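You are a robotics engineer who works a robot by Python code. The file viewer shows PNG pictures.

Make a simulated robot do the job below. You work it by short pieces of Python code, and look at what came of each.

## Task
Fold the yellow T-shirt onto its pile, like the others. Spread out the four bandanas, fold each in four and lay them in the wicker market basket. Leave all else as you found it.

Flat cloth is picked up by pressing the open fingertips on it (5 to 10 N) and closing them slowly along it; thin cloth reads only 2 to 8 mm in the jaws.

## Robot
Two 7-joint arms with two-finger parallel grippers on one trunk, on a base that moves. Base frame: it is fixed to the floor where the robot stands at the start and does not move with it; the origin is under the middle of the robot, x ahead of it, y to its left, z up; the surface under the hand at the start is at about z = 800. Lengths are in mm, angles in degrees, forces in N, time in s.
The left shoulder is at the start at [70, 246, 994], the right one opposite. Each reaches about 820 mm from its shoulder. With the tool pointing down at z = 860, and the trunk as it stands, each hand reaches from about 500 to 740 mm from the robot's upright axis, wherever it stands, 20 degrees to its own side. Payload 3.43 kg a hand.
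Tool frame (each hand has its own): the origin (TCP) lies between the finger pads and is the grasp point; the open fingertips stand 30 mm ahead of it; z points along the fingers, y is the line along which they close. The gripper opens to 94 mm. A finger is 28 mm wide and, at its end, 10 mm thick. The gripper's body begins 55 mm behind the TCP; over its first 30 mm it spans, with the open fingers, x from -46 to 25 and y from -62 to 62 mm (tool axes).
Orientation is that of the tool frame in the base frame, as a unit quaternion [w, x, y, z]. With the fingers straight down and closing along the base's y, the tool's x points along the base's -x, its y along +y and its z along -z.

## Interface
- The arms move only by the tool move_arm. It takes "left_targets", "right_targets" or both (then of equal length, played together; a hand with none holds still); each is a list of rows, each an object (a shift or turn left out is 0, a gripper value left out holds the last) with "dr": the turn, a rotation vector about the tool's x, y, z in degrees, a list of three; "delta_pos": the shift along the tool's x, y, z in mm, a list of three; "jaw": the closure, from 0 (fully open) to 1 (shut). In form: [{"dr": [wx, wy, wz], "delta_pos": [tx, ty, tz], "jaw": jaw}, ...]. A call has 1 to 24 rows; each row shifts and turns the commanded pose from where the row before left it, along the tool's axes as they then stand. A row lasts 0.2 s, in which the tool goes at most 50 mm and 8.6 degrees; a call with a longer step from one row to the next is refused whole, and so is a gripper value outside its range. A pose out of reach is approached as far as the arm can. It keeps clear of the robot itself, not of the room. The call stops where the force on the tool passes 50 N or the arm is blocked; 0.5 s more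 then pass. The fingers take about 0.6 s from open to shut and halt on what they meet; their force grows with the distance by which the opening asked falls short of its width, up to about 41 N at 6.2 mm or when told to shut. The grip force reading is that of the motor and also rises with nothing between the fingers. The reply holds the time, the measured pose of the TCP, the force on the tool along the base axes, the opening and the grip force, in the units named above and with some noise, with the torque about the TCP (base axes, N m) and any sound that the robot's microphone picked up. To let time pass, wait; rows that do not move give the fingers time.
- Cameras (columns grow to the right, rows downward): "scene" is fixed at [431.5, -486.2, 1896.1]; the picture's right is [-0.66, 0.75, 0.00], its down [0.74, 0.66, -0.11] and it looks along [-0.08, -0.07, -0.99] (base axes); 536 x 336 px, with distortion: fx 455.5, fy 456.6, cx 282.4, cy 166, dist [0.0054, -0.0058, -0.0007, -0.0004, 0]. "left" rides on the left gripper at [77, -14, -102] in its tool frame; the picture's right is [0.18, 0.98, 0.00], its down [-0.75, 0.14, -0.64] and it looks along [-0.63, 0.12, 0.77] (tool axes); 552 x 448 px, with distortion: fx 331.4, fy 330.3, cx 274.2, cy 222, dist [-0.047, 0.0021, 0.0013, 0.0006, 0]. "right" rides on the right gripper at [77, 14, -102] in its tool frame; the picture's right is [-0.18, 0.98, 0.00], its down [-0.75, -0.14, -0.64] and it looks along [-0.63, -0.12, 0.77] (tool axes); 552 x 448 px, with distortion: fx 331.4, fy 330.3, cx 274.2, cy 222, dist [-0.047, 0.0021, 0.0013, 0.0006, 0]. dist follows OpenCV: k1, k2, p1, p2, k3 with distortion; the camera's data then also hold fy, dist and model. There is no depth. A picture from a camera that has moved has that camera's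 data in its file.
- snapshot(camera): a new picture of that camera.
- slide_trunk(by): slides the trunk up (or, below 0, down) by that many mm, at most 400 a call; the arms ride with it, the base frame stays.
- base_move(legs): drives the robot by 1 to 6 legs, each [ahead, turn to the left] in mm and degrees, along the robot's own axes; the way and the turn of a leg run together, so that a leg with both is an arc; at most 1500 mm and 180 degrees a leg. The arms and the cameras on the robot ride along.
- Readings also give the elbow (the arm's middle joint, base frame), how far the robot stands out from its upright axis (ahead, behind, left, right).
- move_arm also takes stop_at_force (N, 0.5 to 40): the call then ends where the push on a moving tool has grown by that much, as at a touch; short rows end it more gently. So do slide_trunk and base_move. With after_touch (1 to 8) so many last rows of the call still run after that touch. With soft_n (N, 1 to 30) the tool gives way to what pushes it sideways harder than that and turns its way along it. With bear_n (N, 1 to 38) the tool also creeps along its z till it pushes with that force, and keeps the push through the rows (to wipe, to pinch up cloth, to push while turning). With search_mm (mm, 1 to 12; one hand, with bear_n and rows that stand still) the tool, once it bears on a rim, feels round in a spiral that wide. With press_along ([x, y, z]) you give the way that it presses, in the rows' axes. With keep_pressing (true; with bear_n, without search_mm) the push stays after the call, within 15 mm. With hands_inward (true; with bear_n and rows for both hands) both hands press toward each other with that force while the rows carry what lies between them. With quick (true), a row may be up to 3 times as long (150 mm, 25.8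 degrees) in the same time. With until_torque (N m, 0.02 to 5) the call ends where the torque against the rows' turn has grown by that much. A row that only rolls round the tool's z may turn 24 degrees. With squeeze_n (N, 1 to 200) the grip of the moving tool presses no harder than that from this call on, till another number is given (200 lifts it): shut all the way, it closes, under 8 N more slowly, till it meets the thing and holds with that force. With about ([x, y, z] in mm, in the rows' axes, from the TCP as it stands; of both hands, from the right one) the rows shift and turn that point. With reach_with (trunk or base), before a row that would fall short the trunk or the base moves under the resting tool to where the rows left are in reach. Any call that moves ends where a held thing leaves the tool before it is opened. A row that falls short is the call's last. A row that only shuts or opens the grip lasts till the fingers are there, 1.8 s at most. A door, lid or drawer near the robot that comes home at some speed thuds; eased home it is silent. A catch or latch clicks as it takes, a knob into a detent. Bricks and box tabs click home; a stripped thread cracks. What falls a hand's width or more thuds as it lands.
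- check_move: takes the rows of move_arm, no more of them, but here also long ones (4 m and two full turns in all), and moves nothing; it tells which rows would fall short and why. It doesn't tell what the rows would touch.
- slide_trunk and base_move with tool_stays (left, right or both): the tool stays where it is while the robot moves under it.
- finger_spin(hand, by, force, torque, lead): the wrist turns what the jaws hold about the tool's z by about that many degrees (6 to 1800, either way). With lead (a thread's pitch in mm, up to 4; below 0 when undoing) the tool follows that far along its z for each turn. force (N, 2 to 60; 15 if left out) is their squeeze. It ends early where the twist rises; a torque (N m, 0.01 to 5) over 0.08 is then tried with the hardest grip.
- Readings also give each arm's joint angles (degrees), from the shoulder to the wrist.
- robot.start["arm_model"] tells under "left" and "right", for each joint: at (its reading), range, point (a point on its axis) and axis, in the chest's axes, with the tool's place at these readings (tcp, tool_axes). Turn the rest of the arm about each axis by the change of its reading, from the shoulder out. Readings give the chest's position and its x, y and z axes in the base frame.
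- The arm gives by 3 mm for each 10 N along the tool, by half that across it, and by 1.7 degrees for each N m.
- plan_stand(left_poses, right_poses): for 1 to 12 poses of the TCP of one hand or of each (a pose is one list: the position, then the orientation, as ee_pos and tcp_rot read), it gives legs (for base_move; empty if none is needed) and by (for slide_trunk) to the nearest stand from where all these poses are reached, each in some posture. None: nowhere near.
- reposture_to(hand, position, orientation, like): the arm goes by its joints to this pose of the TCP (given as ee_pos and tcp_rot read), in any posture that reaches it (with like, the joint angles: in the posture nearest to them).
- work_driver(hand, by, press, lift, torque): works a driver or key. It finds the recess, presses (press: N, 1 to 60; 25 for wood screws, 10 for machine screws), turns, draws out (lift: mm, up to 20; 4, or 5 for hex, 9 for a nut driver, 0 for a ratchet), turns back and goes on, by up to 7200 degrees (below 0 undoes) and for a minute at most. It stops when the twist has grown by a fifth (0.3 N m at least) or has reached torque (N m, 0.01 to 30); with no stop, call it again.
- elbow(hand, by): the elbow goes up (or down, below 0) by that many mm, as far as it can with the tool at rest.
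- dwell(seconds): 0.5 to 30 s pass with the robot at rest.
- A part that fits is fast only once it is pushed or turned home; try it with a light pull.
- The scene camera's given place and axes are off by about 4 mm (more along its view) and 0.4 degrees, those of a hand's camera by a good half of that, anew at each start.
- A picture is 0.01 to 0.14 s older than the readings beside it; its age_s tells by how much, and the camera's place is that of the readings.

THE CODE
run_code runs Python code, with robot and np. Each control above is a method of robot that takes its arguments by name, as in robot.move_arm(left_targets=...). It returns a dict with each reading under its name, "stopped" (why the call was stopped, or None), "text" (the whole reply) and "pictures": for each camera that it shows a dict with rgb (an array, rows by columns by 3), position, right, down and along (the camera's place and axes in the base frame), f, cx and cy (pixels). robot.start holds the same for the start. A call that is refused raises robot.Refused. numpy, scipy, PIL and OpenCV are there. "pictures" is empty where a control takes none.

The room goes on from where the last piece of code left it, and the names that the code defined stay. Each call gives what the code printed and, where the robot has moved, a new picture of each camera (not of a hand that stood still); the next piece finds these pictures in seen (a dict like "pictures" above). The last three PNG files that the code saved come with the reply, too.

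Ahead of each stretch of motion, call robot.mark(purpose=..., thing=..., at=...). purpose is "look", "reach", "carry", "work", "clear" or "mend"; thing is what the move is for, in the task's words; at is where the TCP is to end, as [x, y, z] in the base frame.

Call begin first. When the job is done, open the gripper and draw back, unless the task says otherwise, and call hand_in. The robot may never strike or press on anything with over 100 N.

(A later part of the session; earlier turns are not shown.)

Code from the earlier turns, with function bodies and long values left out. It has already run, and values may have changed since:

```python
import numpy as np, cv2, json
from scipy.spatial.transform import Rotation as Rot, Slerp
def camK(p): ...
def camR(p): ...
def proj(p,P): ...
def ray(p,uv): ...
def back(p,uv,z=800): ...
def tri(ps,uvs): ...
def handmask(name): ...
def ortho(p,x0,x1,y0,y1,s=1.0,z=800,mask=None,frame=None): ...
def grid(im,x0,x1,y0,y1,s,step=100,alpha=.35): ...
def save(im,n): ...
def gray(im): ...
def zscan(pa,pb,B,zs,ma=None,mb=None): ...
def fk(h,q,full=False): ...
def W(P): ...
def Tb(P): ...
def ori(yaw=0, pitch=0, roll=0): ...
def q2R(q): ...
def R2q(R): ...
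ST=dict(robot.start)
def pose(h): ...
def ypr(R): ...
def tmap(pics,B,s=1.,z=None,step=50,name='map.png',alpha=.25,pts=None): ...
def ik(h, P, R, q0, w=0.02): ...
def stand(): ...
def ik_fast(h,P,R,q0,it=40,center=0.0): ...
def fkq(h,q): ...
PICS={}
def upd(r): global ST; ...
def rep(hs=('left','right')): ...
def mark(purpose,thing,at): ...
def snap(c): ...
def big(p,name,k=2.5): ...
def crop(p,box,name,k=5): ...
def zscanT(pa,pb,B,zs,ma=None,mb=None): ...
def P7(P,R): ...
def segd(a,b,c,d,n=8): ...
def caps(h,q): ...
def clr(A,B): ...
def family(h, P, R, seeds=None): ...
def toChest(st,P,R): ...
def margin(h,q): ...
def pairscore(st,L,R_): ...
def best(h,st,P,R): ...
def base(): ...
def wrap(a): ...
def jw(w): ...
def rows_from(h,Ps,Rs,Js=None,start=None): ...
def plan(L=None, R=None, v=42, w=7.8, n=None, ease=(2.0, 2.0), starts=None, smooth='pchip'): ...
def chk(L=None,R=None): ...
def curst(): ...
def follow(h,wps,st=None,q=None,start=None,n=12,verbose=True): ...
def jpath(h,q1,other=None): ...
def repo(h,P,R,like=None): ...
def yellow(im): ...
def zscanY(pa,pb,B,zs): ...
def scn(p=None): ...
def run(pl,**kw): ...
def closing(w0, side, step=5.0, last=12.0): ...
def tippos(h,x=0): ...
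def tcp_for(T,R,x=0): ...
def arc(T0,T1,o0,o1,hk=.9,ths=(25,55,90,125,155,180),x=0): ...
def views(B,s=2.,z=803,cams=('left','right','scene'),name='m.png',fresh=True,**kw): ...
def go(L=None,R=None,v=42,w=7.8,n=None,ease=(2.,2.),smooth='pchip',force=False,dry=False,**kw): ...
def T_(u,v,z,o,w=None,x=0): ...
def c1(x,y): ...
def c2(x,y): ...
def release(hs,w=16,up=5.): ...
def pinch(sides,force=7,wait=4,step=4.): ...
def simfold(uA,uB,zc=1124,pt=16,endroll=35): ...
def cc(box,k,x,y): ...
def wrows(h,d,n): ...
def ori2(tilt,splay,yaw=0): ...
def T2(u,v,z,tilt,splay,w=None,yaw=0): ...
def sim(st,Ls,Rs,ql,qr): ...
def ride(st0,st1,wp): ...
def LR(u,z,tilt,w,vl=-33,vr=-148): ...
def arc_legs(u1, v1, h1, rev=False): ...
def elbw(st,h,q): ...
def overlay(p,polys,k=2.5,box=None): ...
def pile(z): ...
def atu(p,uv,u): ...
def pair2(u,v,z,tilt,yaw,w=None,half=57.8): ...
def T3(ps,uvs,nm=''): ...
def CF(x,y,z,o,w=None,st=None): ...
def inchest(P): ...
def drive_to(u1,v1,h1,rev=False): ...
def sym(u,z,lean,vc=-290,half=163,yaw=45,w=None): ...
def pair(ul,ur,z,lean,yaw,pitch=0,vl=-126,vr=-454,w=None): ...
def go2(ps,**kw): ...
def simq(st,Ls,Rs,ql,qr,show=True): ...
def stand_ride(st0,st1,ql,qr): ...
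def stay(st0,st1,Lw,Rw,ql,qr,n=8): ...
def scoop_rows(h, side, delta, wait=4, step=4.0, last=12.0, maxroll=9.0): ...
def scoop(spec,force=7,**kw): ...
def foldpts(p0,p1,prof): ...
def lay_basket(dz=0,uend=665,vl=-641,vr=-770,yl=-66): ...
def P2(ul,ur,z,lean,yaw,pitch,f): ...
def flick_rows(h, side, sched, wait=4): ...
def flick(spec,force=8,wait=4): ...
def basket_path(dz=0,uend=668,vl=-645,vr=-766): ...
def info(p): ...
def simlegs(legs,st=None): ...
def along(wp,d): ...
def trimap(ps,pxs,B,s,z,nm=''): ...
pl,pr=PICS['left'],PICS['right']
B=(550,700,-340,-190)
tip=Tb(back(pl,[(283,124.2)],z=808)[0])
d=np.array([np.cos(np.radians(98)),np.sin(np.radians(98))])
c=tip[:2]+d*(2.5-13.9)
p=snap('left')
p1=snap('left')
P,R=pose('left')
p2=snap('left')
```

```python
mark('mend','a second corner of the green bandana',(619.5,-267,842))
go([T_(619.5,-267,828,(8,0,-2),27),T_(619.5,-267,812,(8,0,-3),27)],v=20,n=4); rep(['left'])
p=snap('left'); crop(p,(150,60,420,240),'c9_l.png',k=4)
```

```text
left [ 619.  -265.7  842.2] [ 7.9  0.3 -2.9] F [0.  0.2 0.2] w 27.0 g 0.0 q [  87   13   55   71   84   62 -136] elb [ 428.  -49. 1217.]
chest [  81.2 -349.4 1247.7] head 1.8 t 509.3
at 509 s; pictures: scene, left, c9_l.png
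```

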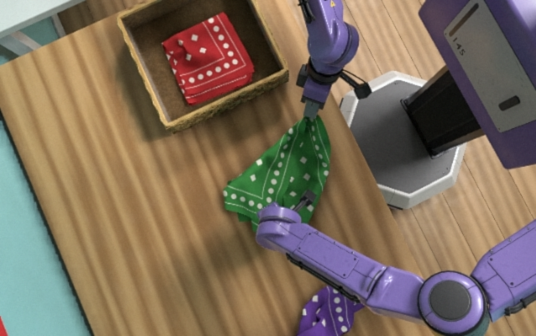

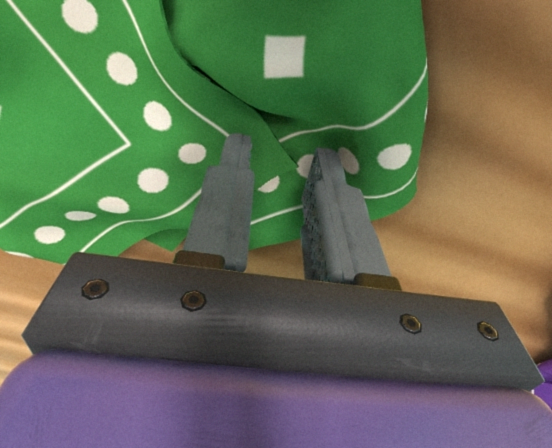

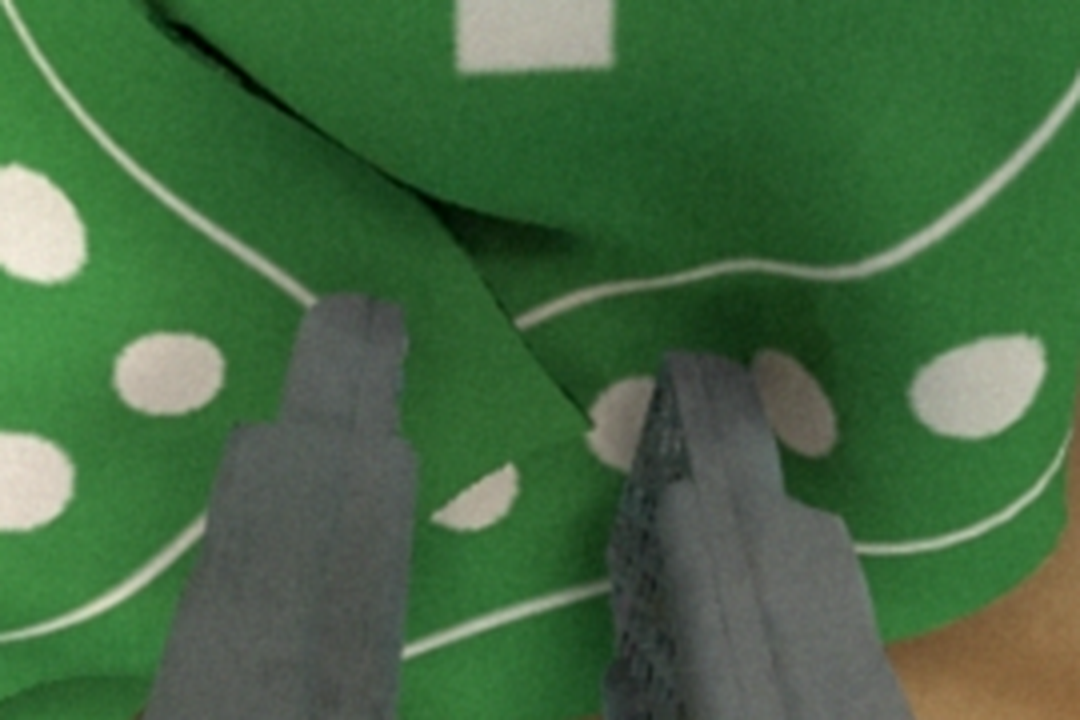

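```python
flick({'left':(-1,[(23,.4),(19,.8),(15,.5),(11.5,-1),(5,-3)])},force=7.5); rep(['left']); p1=snap('left'); crop(p1,(150,60,420,240),'c10_l.png',k=4)
```

```text
['left_mean force: [0.61, 2.69, 7.18]', 'right_mean force: [-0.85, 0.56, -1.43]']
left [ 621.5 -278.   832.4] [8.  0.3 0. ] F [-0.4  2.9  7.3] w 1.9 g 7.3 q [  85    8   54   66   84   65 -136] elb [ 430.  -73. 1207.]
chest [  80.1 -349.1 1247.7] head 1.8 t 511.7
at 512 s; pictures: scene, left, c10_l.png
```

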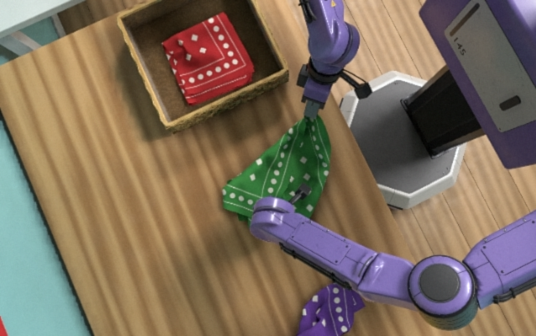

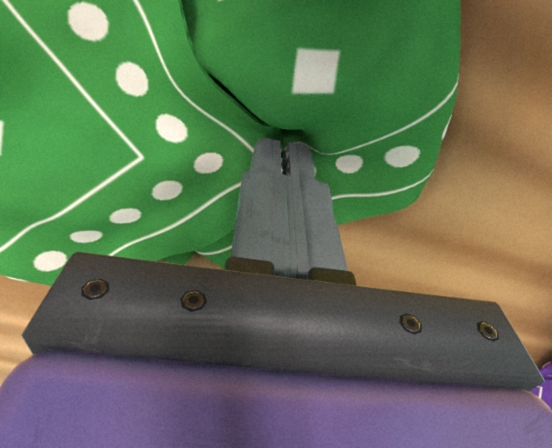

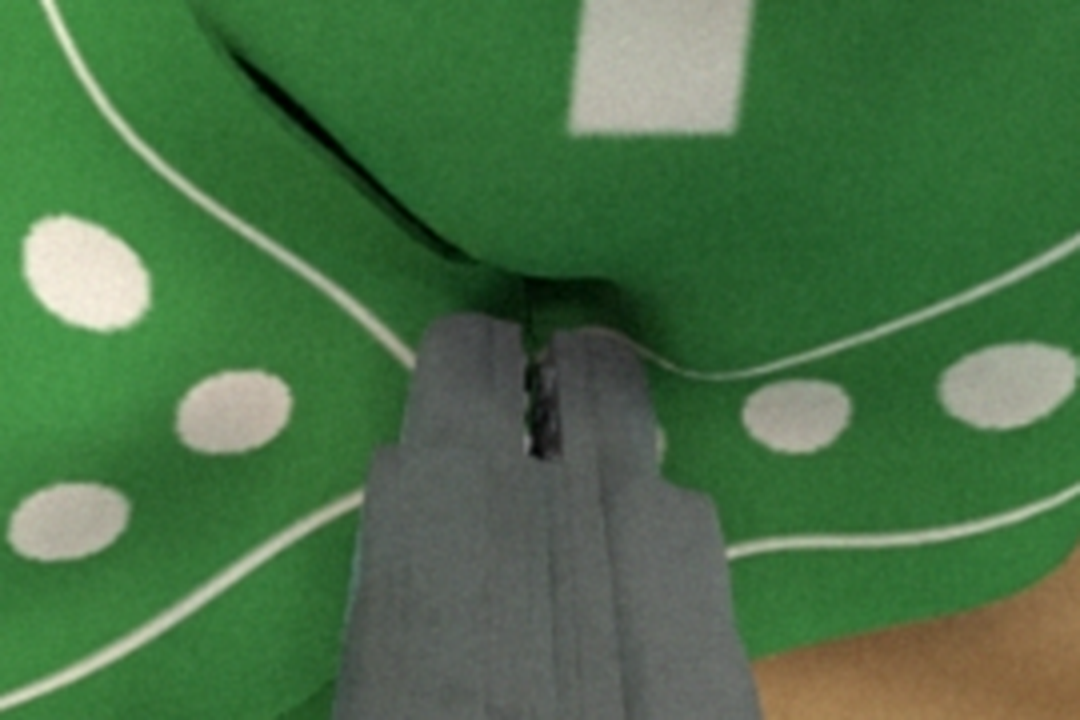

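```python
P,R=pose('left')
mark('work','spread out the green bandana',P+[-6,8,55])
go([T_(615,-268,858,(12,0,-5))],v=25); rep(['left']); p2=snap('left'); crop(p2,(100,0,470,260),'c11_l.png',k=3)
```

```text
left [ 614.2 -265.6  884.7] [11.8  0.  -5.2] F [-0.1  0.3 -1.4] w 1.9 g 7.6 q [  92   18   57   79   85   63 -131] elb [ 424.  -27. 1243.]
chest [  80.9 -349.4 1247.7] head 1.8 t 513.1
at 513 s; pictures: scene, left, c11_l.png
```

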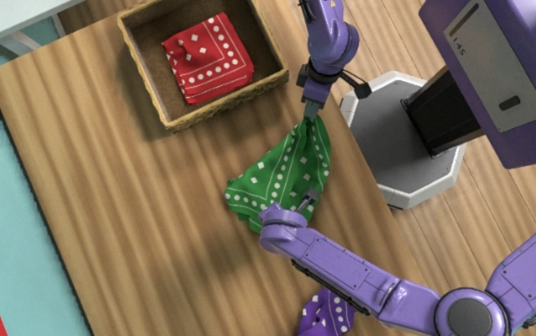

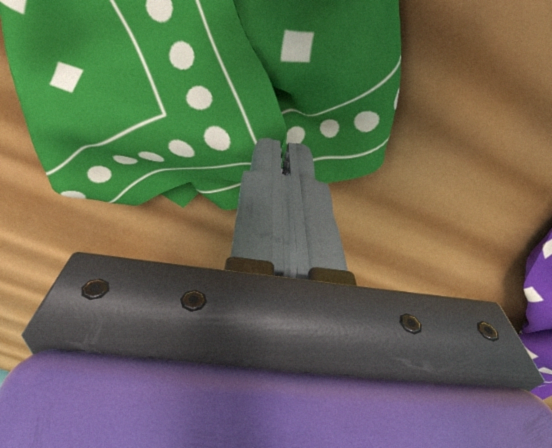

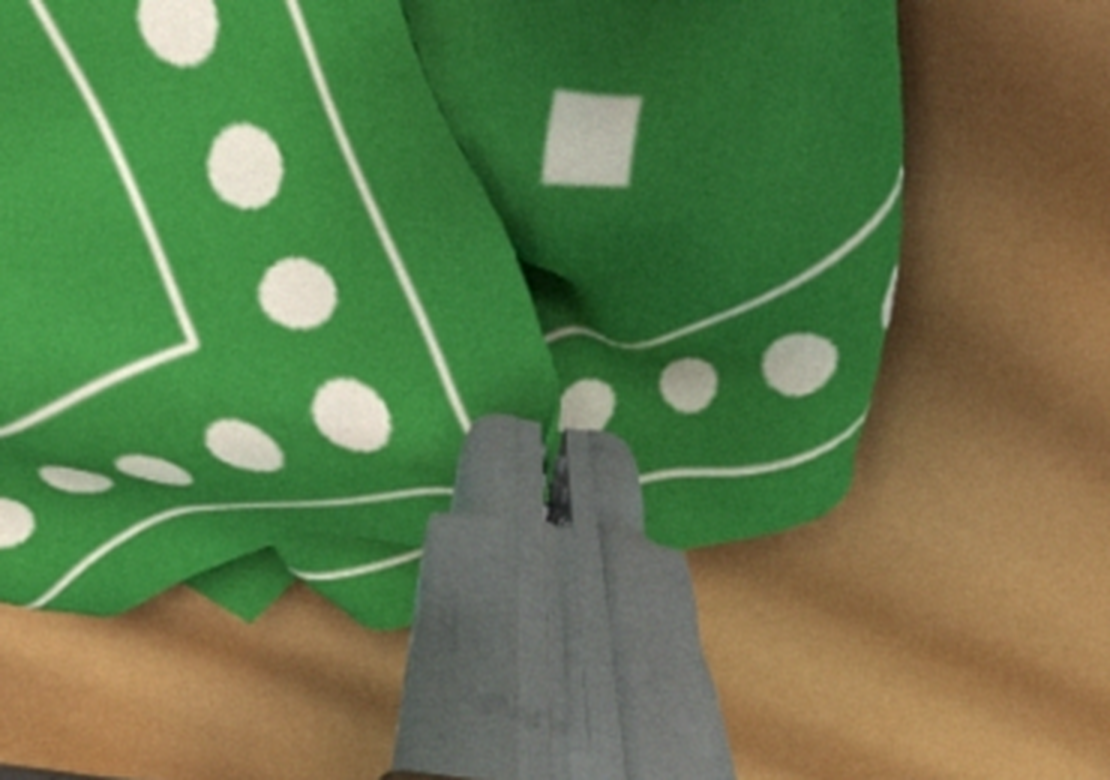

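```python
def spun(wp,a): return (wp[0],wp[1]@Rot.from_euler('z',-a,degrees=True).as_matrix(),wp[2])
def sp2(pr,a): return (pr[0],spun(pr[1],a))
st=curst(); ql=np.array(ST['left_joint angles']); qr=np.array(ST['right_joint angles'])
up=[(T_(610,-215,960,(25,0,-14)),spun(T_(510,-452,985,(-45,0,24)),25)),
    (T_(660,-160,1100,(40,0,-22)),spun(T_(625,-446,1105,(-45,0,24)),50)),
    sp2(sym(740,1185,24,half=152),62)]
lay=[sp2(sym(775,1165,24,half=161),62),sp2(sym(758,1122,24,half=161),66),sp2(sym(588,958,26,half=161),85),sp2(sym(428,819,26,half=161),100),sp2(sym(392,809,28,half=161),100)]
f1=[sp2(pair(*x),a) for x,a in zip([(404,405,837,23,48,-3),(432,431,875,15,57,-11),(470,465,919,3,74,-21),(492,484,928,-8,86,-24)],(103,110,122,130))]
ps=up+lay+f1
ql1,qr1,w,c=simq(st,[a for a,b in ps],[b for a,b in ps],ql,qr)
st2=(st[0]+125,st[1]+4,st[2],st[3])
f2=[sp2(pair(*x),a) for x,a in zip([(659,650,905,-18,98,-21),(693,683,868,-24,105,-17),(713,703,830,-29,112,-14),(720,711,811,-30,114,-14)],(138,143,149,151))]
simq(st2,[a for a,b in f2],[b for a,b in f2],ql1,qr1)
```

```text
[ 607. -208.  989.] [ 105   38   60   98   86   63 -121] 0 | [ 501. -461. 1012.] [108  57  59 133  55  61 -93] 0 clr 167
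[ 653. -151. 1128.] [ 117   47   64   95   91   73 -121] 0 | [ 616. -455. 1132.] [ 118   46   67  108   82   70 -144] 0 clr 204
[ 731. -129. 1212.] [ 118   35   67   68   96   84 -133] 0 | [ 731. -451. 1212.] [ 129   33   53   75  104   70 -171] 101 clr 293
[ 766. -120. 1192.] [ 113   29   68   55   98   84 -140] 0 | [ 766. -460. 1192.] [ 134   28   38   72  117   59 -171] 149 clr 324
[ 749. -120. 1149.] [ 111   35   67   65   97   77 -134] 0 | [ 749. -460. 1149.] [ 126   35   49   75  103   62 -171] 130 clr 335
[ 579. -120.  985.] [ 107   63   56  114   74   50 -100] 0 | [ 579. -460.  985.] [ 122   38   38  117   75   34 -150] 0 clr 245
[ 419. -120.  846.] [ 86  74  45 130  25  38 -65] 0 | [ 419. -460.  846.] [  95   41   35  131    6   48 -120] 0 clr 249
[ 382. -119.  835.] [ 80  79  44 133  13  36 -58] 0 | [ 382. -461.  835.] [  89   43   34  134   -7   54 -117] 0 clr 254
[ 396. -117.  865.] [ 89  79  44 135  31  43 -71] 0 | [ 397. -463.  865.] [ 100   42   33  136   11   49 -122] 0 clr 249
[ 428. -117.  903.] [ 97  76  49 132  58  54 -80] 0 | [ 427. -463.  903.] [ 115   38   31  133   49   34 -135] 0 clr 243
[ 471. -115.  947.] [101  70  56 120  83  64 -83] 0 | [ 466. -465.  947.] [ 114   49   41  125   84   44 -171] 17 clr 260
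[ 497. -114.  955.] [100  64  59 110  94  71 -84] 0 | [ 489. -466.  955.] [ 145   42    8  122  108   33 -171] 315 clr 378
[ 667. -115.  932.] [ 95  52  60  93 101  76 -82] 0 | [ 658. -465.  932.] [ 149   42    2  112  111   36 -171] 304 clr 383
[ 703. -115.  894.] [ 88  40  60  75 105  81 -85] 0 | [ 693. -465.  894.] [ 139   62   18  107   88   59 -171] 388 clr 383
[ 724. -115.  855.] [ 81  31  60  57 109  87 -88] 0 | [ 714. -465.  855.] [ 120   79   48  102   62   76 -171] 385 clr 383
[ 731. -114.  836.] [ 77  27  61  49 110  88 -91] 0 | [ 722. -466.  836.] [ 137   43    1   95  112   39 -171] 374 clr 383
at 513 s; pictures: none, as the robot has not moved
```

```python
qr=np.array(ST['right_joint angles'])
for (u,z) in [(660,1170),(740,1165),(760,1122),(588,958),(428,819)]:
    print('--',u,z)
    for pit,rol in [(25,0),(40,0),(55,0),(40,-20),(25,-20),(25,20),(10,-25)]:
        best=None; q=qr.copy(); (q,e),=follow('right',[T_(u,-452,z,(-20,20,10))],q=q,verbose=False)
        for yaw in range(-20,140,10):
            (q2,e),=follow('right',[T_(u,-452,z,(yaw,pit,rol))],q=q,verbose=False,n=4)
            if e>2 or q2[6]<-166: break
            q=q2; best=(yaw,q.round().astype(int))
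        print(pit,rol,best)
```

```text
-- 660 1170
25 0 (20, array([ 124,   40,   68,  101,   77,   79, -162]))
40 0 (30, array([ 125,   50,   65,  113,   72,   60, -158]))
55 0 (40, array([ 133,   57,   50,  119,   74,   31, -155]))
40 -20 (50, array([ 132,   47,   58,  117,   63,   58, -160]))
25 -20 (30, array([ 131,   30,   61,  103,   67,   84, -159]))
25 20 (10, array([ 116,   49,   75,  101,   87,   71, -162]))
10 -25 (0, array([ 128,    8,   54,   74,   76,  112, -162]))
-- 740 1165
25 0 (10, array([ 119,   28,   67,   79,   78,   80, -162]))
40 0 (20, array([ 120,   38,   65,   95,   71,   60, -154]))
55 0 (30, array([ 126,   45,   54,  104,   66,   32, -142]))
40 -20 (40, array([ 126,   35,   58,   99,   63,   58, -156]))
25 -20 (20, array([ 124,   18,   58,   80,   70,   85, -161]))
25 20 (0, array([ 112,   38,   75,   82,   86,   70, -159]))
10 -25 None
-- 760 1122
25 0 (10, array([ 114,   26,   66,   76,   78,   75, -161]))
40 0 (20, array([ 116,   36,   63,   91,   70,   54, -151]))
55 0 (30, array([ 124,   40,   47,  100,   62,   23, -132]))
40 -20 (50, array([ 120,   36,   57,   95,   69,   46, -166]))
25 -20 (20, array([ 119,   16,   57,   76,   69,   80, -159]))
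25 20 (0, array([ 107,   36,   74,   78,   86,   66, -160]))
10 -25 None
-- 588 958
25 0 (40, array([ 113,   44,   49,  117,   65,   46, -153]))
40 0 (130, array([ 114,   14,   20,   74,   30,  -80, -108]))
55 0 (130, array([  82,   33,   74,   61,    1, -104,  -81]))
40 -20 (130, array([ 113,   38,   34,   92,    6,  -52, -113]))
25 -20 (80, array([ 125,   37,   33,  121,   56,   28, -163]))
25 20 (20, array([ 108,   52,   52,  114,   81,   38, -154]))
10 -25 (70, array([ 120,   28,   43,  119,   51,   58, -163]))
-- 428 819
25 0 (130, array([ 112,   14,   19,  110,   -6,  -23, -114]))
40 0 (130, array([ 109,    0,    3,  101, -149,   51,   -1]))
55 0 (130, array([  95,  -21,  -22,   88, -136,   95,  -30]))
40 -20 (130, array([ 108,   -8,   -7,  111, -107,   62,  -44]))
25 -20 (130, array([109,  31,  19, 121, -52,   3, -95]))
25 20 (130, array([104,   9,  26,  94, -11, -56, -89]))
10 -25 (130, array([ 112,   13,   14,  129,  -23,   32, -129]))
at 513 s; pictures: none, as the robot has not moved
```

```python
st=curst(); ql=np.array(ST['left_joint angles']); qr=np.array(ST['right_joint angles'])
up=[(T_(610,-215,960,(25,0,-14)),T_(510,-452,985,(-10,20,10))),
    (T_(660,-160,1100,(40,0,-22)),T_(625,-446,1105,(25,38,-10))),
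    (sym(740,1185,24,half=152)[0],T_(740,-442,1185,(42,47,-22)))]
def layset(half=161.,vc=-290):
    return [(sym(u,z,l,half=half,vc=vc)[0],T_(u,vc-half,z,o)) for u,z,l,o in [(775,1165,24,(43,47,-22)),(758,1122,24,(47,45,-22)),(588,958,26,(75,27,-24)),(428,819,26,(118,8,-25)),(392,809,28,(126,4,-27))]]
lay=layset()
f1=[(pair(*x)[0],T_(x[1],-454,x[2],o)) for x,o in zip([(404,405,837,23,48,-3),(432,431,875,15,57,-11),(470,465,919,3,74,-21),(492,484,928,-8,86,-24)],[(120,6,-23),(104,10,-17),(80,14,-11),(66,15,-8)])]
ps=up+lay+f1
ql1,qr1,w,c=simq(st,[a for a,b in ps],[b for a,b in ps],ql,qr)
st2=(st[0]+135,st[1]+4,st[2],st[3])
f2=[(pair(*x)[0],T_(x[1],-454,x[2],o)) for x,o in zip([(659,650,905,-18,98,-21),(693,683,868,-24,105,-17),(713,703,830,-29,112,-14),(720,711,811,-30,114,-14)],[(50,14,-3),(40,12,0),(34,10,2),(32,10,3)])]
simq(st2,[a for a,b in f2],[b for a,b in f2],ql1,qr1)
go2(up+lay,dry=True)
```

```text
[ 607. -208.  989.] [ 105   38   60   98   86   63 -121] 0 | [ 499. -455. 1013.] [113  47  56 134  47  71 -97] 0 clr 147
[ 653. -151. 1128.] [ 117   47   64   95   91   73 -121] 0 | [ 606. -449. 1128.] [ 127   42   57  123   50   68 -130] 0 clr 185
[ 731. -129. 1212.] [ 118   35   67   68   96   84 -133] 0 | [ 717. -447. 1204.] [ 126   38   60  103   55   56 -147] 0 clr 211
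[ 766. -120. 1192.] [ 113   29   68   55   98   84 -140] 0 | [ 752. -457. 1184.] [ 121   36   60   95   57   50 -151] 0 clr 230
[ 749. -120. 1149.] [ 111   35   67   65   97   77 -134] 0 | [ 736. -458. 1142.] [ 118   38   58   99   54   47 -150] 0 clr 234
[ 579. -120.  985.] [ 107   63   56  114   74   50 -100] 0 | [ 573. -460.  982.] [ 114   45   44  124   37   43 -158] 0 clr 253
[ 419. -120.  846.] [ 86  74  45 130  25  38 -65] 0 | [ 419. -460.  846.] [ 100   35   29  131    3   46 -171] 0 clr 262
[ 382. -119.  835.] [ 80  79  44 133  13  36 -58] 0 | [ 382. -461.  836.] [  97   31   26  134  -10   54 -171] 0 clr 262
[ 396. -117.  865.] [ 89  79  44 135  31  43 -71] 0 | [ 396. -462.  864.] [ 105   32   27  137    5   49 -171] 0 clr 258
[ 428. -117.  903.] [ 97  76  49 132  58  54 -80] 0 | [ 424. -461.  903.] [ 115   33   30  137   29   44 -169] 0 clr 250
[ 471. -115.  947.] [101  70  56 120  83  64 -83] 0 | [ 458. -460.  948.] [ 121   37   35  135   51   45 -166] 0 clr 254
[ 497. -114.  955.] [100  64  59 110  94  71 -84] 0 | [ 477. -459.  957.] [ 120   38   39  132   56   48 -159] 0 clr 262
[ 667. -115.  932.] [ 95  53  60  95 100  76 -81] 0 | [ 644. -459.  934.] [ 113   37   42  122   62   49 -153] 0 clr 256
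[ 703. -115.  894.] [ 89  42  60  78 104  80 -83] 0 | [ 678. -458.  897.] [ 106   33   44  111   67   48 -152] 0 clr 253
[ 724. -115.  855.] [ 82  33  60  61 108  85 -86] 0 | [ 699. -458.  860.] [  98   30   45  101   72   47 -152] 0 clr 258
[ 731. -114.  836.] [ 78  30  61  54 110  86 -88] 0 | [ 707. -458.  841.] [  95   29   46   96   73   45 -153] 0 clr 262
30 rows: every row is in reach
at 513 s; pictures: scene
```

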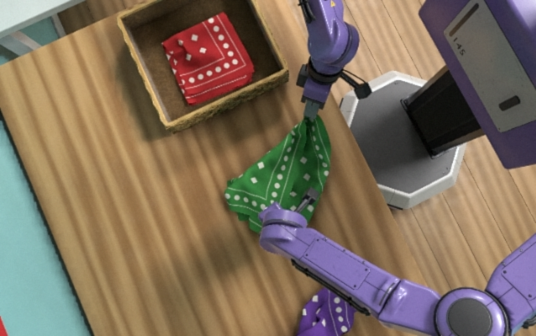

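```python
mark('work','spread out the green bandana',up[-1][1][0])
go2(up,v=34); rep()
p=snap('scene'); crop(p,(130,60,400,336),'c12_s.png',k=3)
```

```text
left [ 732.8 -130.9 1212. ] [ 44.8  -0.2 -23.7] F [-0.6 -0.6 -0.7] w 1.9 g 7.5 q [ 118   35   67   67   97   84 -134] elb [ 369.   48. 1355.]
right [ 716.8 -446.  1204.4] [ 42.4  47.1 -22.6] F [-1.3 -1.  -1.3] w 1.9 g 41.1 q [ 126   37   59  103   54   55 -146] elb [ 370. -741. 1382.]
chest [  81.2 -349.5 1248.1] head 1.8 t 517.1
at 517 s; pictures: scene, right, left, c12_s.png
```

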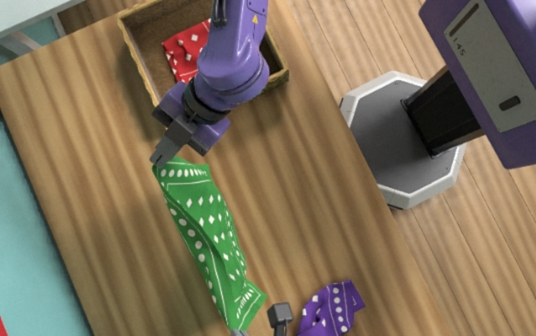

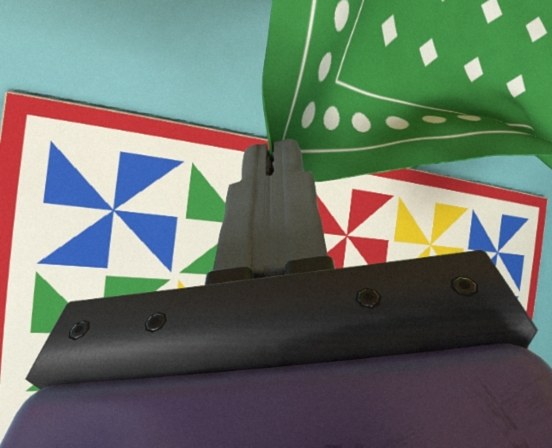

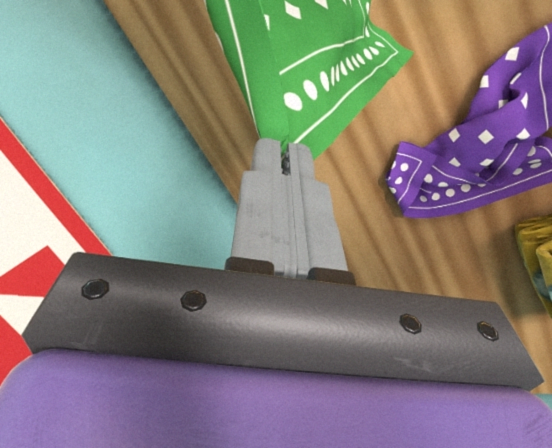

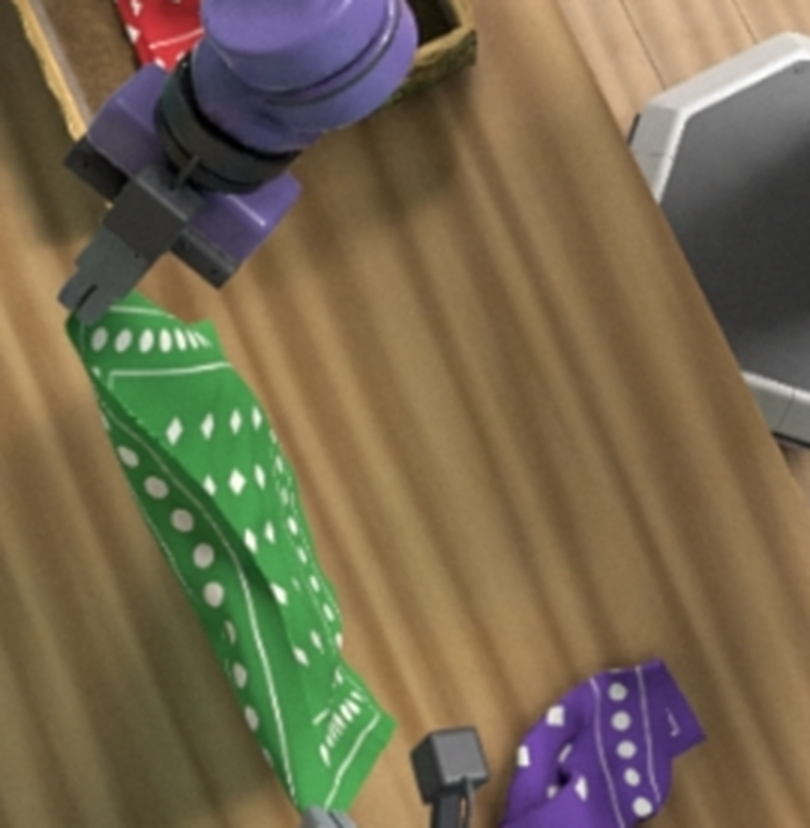

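```python
rep(); print(tippos('left').round(1),tippos('right').round(1))
def layset(half=161.,vc=-290):
    return [(sym(u,z,l,half=half,vc=vc)[0],T_(u,vc-half,z,o)) for u,z,l,o in [(775,1165,24,(43,47,-22)),(758,1122,24,(47,45,-22)),(588,958,26,(72,27,-24)),(428,819,26,(106,10,-25)),(392,809,28,(112,8,-27))]]
tg=(sym(760,1176,24,half=163)[0],T_(760,-453,1176,(43,47,-22)))
mark('work','spread out the green bandana',tg[1][0])
go2([tg],v=5,ease=(0,0),stop_at_force=3); rep(); print(tippos('left').round(1),tippos('right').round(1))
p=snap('scene'); crop(p,(130,60,400,336),'c13_s.png',k=3)
```

```text
left [ 732.8 -130.9 1212. ] [ 44.8  -0.2 -23.7] F [-0.6 -0.6 -0.7] w 1.9 g 7.5 q [ 118   35   67   67   97   84 -134] elb [ 369.   48. 1355.]
right [ 716.8 -446.  1204.4] [ 42.4  47.1 -22.6] F [-1.3 -1.  -1.3] w 1.9 g 41.1 q [ 126   37   59  103   54   55 -146] elb [ 370. -741. 1382.]
chest [  81.2 -349.5 1248.1] head 1.8 t 517.1
[ 741.2 -139.5 1184.5] [ 739.5 -440.9 1185.5]
left [ 752.2 -117.9 1202.9] [ 45.   -0.3 -23.8] F [-0.9 -1.5 -0.8] w 1.9 g 8.0 q [ 115   32   67   60   97   85 -138] elb [ 380.   38. 1347.]
right [ 737.3 -458.9 1194.6] [ 42.7  46.8 -21.6] F [-2.4 -0.4 -0.8] w 1.9 g 41.2 q [ 124   38   59   99   57   51 -150] elb [ 375. -742. 1372.]
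chest [  81.1 -349.4 1248.1] head 1.8 t 519.3
[ 760.7 -126.6 1175.5] [ 759.7 -453.3 1175.5]
at 520 s; pictures: scene, right, left, c13_s.png
```

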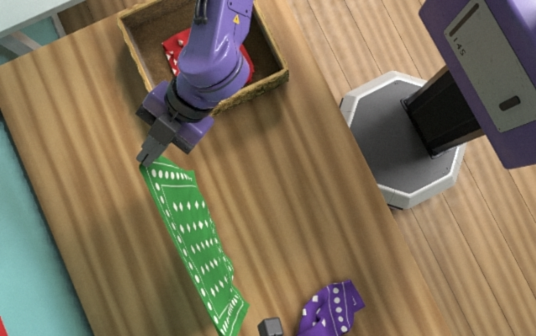

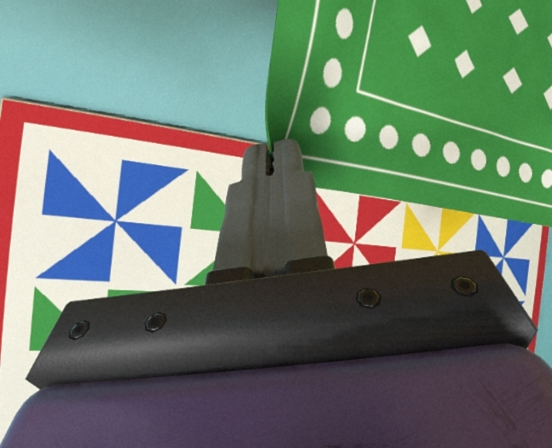

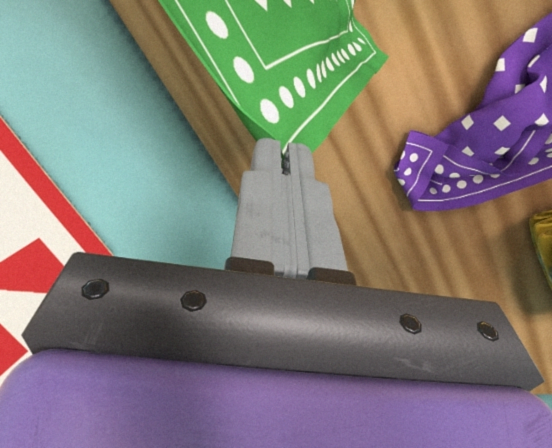

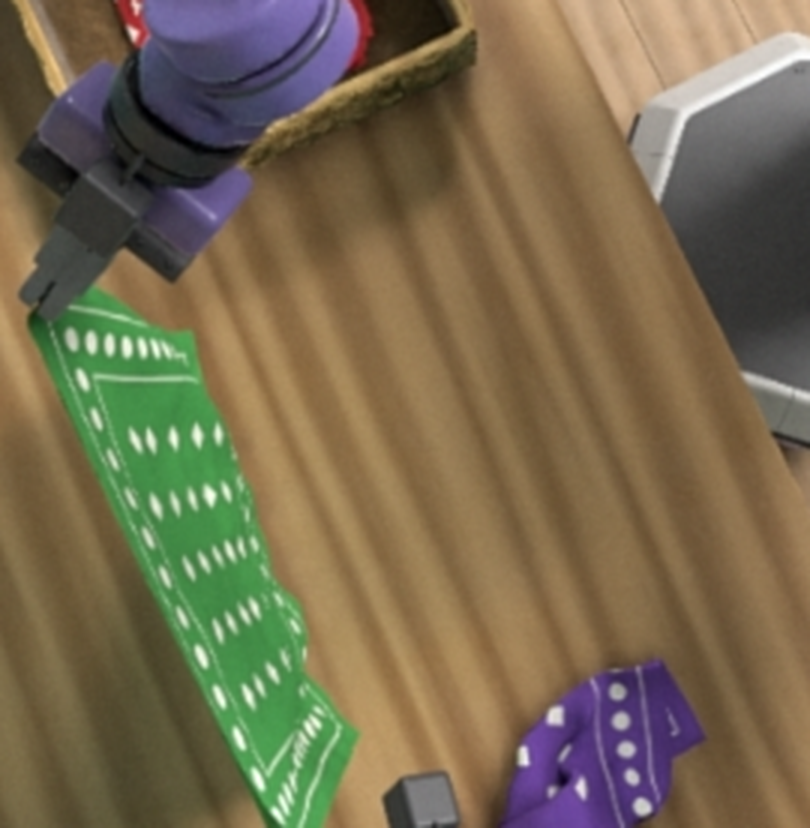

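```python
lay=layset(half=162.5)
mark('work','spread out the green bandana',lay[-1][1][0])
go2(lay,v=32); rep()
p=snap('scene'); tmap([('scene',scn(p))],(340,800,-540,-60),2.,z=802,name='c14_map.png')
```

```text
left [ 384.4 -117.8  833.2] [ 45.1   0.4 -28.2] F [ 0.1 -0.5 -0.4] w 1.9 g 7.5 q [ 80  78  44 133  12  36 -58] elb [ 208.  180. 1212.]
right [ 381.9 -460.9  835.5] [111.9   8.1 -27.3] F [-1.3  0.4 -1.1] w 1.9 g 40.5 q [ 100   22   22  135  -14   60 -148] elb [ 435. -681. 1266.]
chest [  81.4 -349.2 1246.7] head 1.8 t 524.3
at 524 s; pictures: scene, right, left, c14_map.png
```

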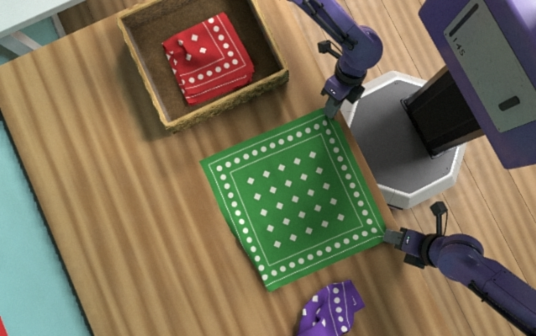

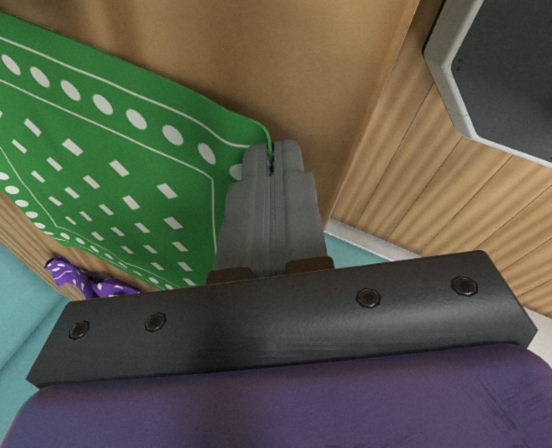

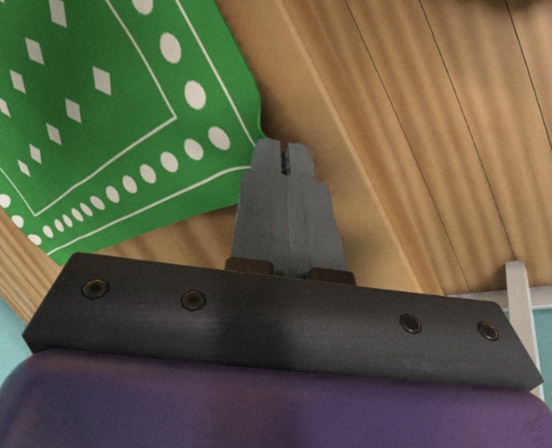

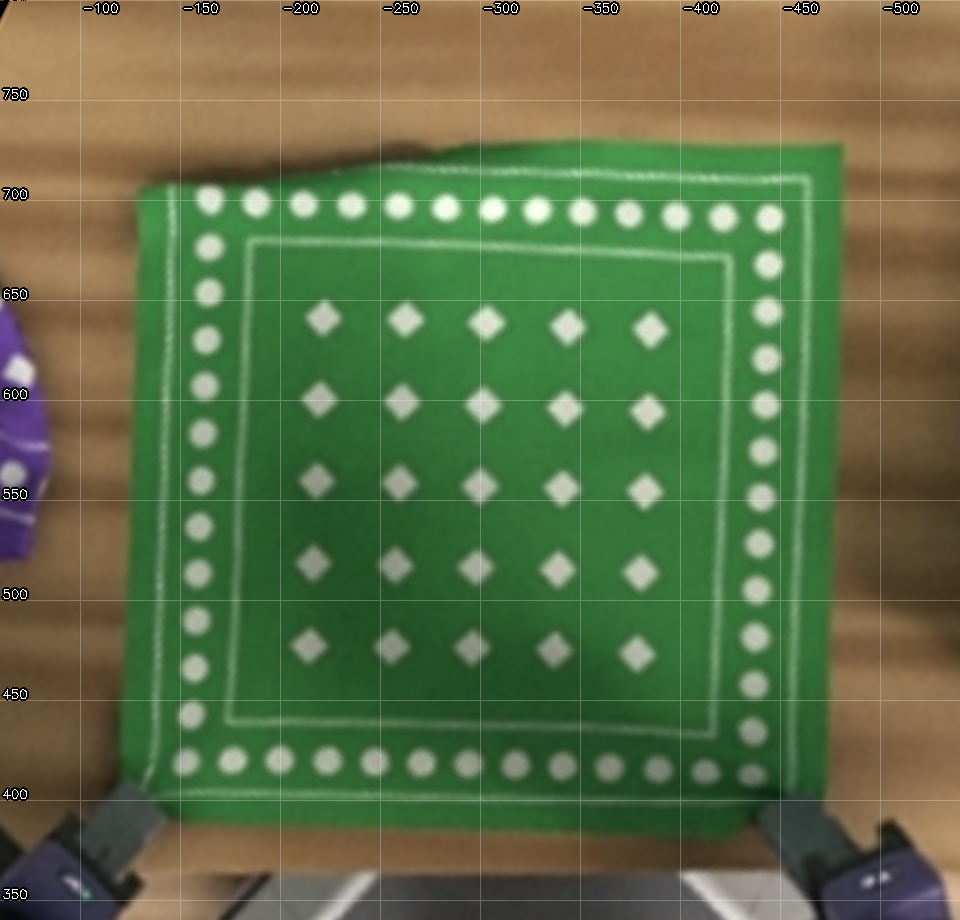

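```python
def lp(u,z,l,o,half=162.5,vc=-290): return (sym(u,z,l,half=half,vc=vc)[0],T_(u,vc-half,z,o))
upw=[lp(420,850,26,(104,12,-25)),lp(570,1000,26,(72,28,-24)),lp(740,1150,24,(46,46,-22)),lp(788,1168,25,(42,48,-22))]
mark('mend','spread out the green bandana',upw[-1][1][0])
go2(upw,v=40); rep()
p=snap('scene'); crop(p,(110,100,380,336),'c15_s.png',k=3)
```

```text
left [ 778.6 -118.1 1195.1] [ 45.1   0.  -25.3] F [-1.1 -0.7 -0.4] w 1.9 g 7.5 q [ 110   28   71   50   97   85 -143] elb [ 396.   17. 1332.]
right [ 765.2 -455.5 1185.5] [ 42.5  47.9 -22.3] F [-3.1 -0.3 -2.2] w 1.9 g 40.5 q [ 131   26   43   92   68   36 -142] elb [ 378. -697. 1409.]
chest [  81.  -349.2 1248. ] head 1.8 t 528.2
at 528 s; pictures: scene, right, left, c15_s.png
```

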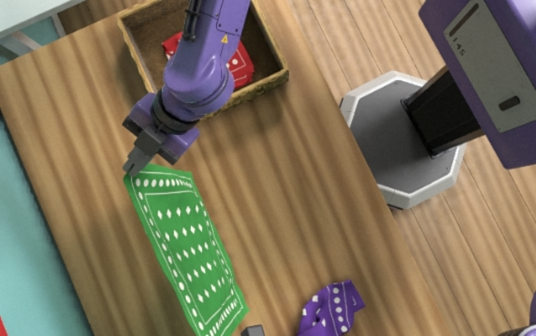

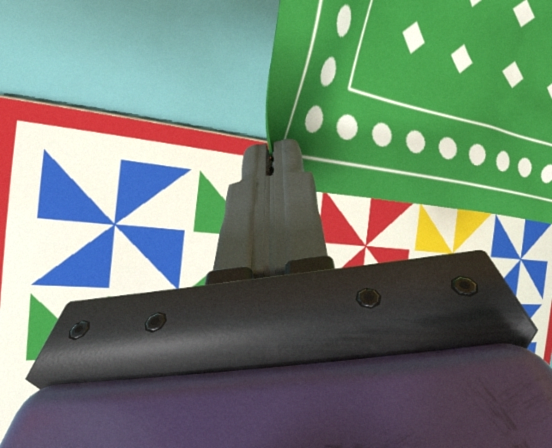

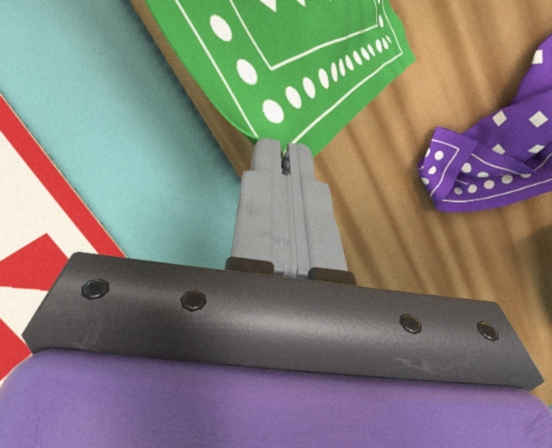

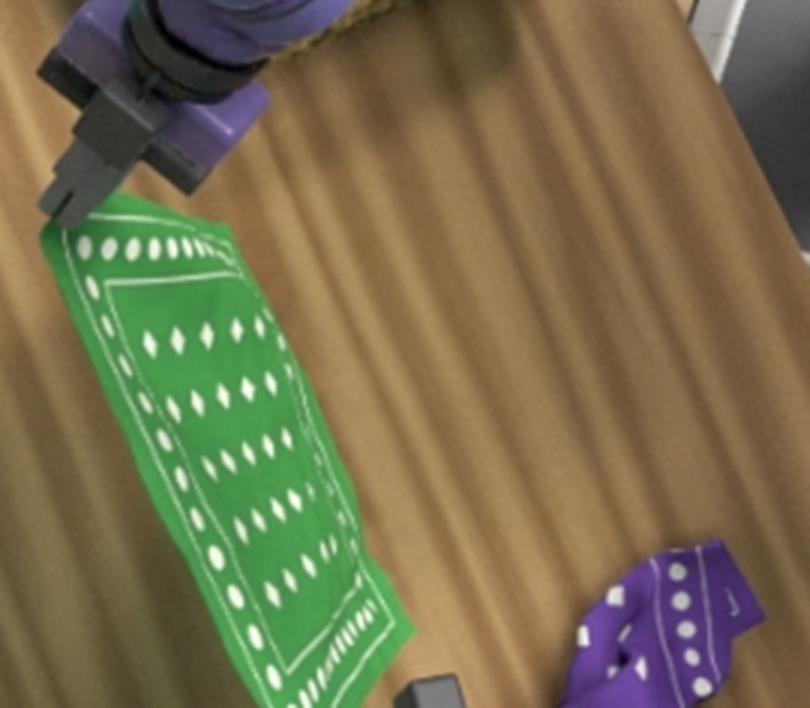

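```python
sw=[lp(778,1141,25,(43,47,-22)),lp(735,1130,24,(47,45,-22)),lp(690,1092,24,(54,40,-23))]
mark('work','spread out the green bandana',lay[-1][1][0])
go2(sw,v=26); rep()
p=snap('scene'); crop(p,(130,100,400,336),'c16_s.png',k=3)
```

```text
left [ 681.  -118.3 1120. ] [ 45.1  -0.2 -24.1] F [-0.2 -0.3 -0.3] w 1.9 g 7.9 q [ 112   49   67   89   89   72 -121] elb [ 337.  106. 1317.]
right [ 669.6 -459.6 1113.8] [ 53.9  40.1 -23. ] F [-2.1 -0.5 -1.2] w 1.9 g 41.2 q [ 135   34   38  113   56   35 -138] elb [ 356. -733. 1410.]
chest [  81.  -349.4 1248.3] head 1.8 t 530.8
at 531 s; pictures: scene, right, left, c16_s.png
```

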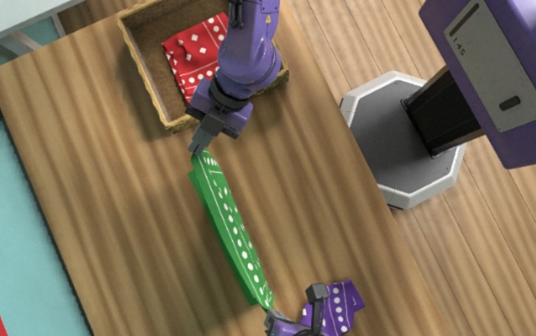

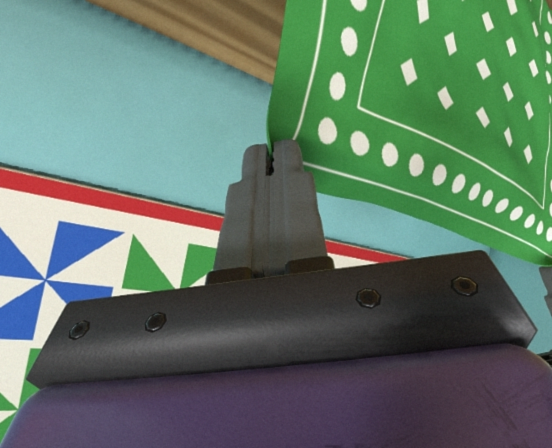

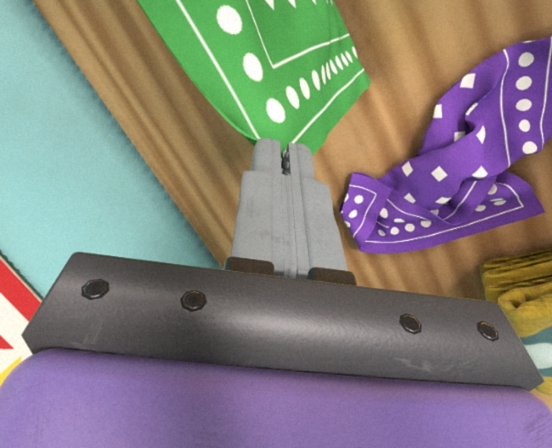

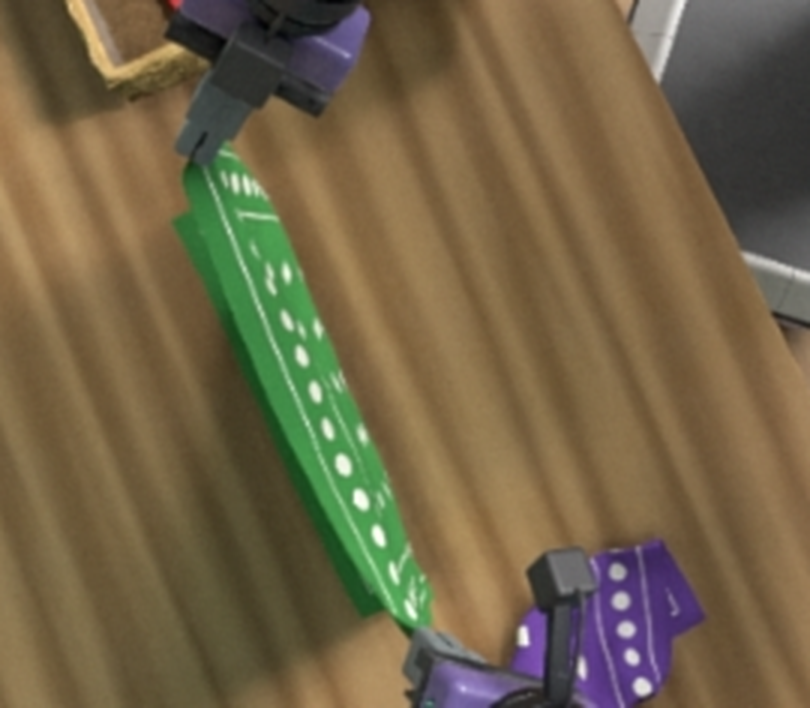

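```python
pPurple=PICS['left']
go2([lp(570,960,26,(74,26,-24)),lp(428,819,26,(106,10,-25)),lp(392,809,28,(112,8,-27))],v=32); rep()
p=snap('scene'); tmap([('scene',scn(p))],(340,800,-540,-60),2.,z=802,name='c17_map.png')
tmap([('left',pPurple)],(400,850,-150,200),2.,z=806,name='c17_purple.png')
```

```text
left [ 381.8 -115.6  836.5] [ 44.7   0.1 -27.5] F [-0.1 -1.  -0.9] w 1.9 g 7.3 q [ 80  80  44 134  15  36 -61] elb [ 203.  182. 1214.]
right [ 380.1 -460.9  836.1] [111.9   8.1 -26.9] F [-1.3  0.4 -1.5] w 1.9 g 40.8 q [ 100   20   22  135  -13   60 -146] elb [ 437. -675. 1270.]
chest [  81.  -349.3 1247.3] head 1.8 t 535.2
at 535 s; pictures: scene, right, left, c17_map.png, c17_purple.png
```

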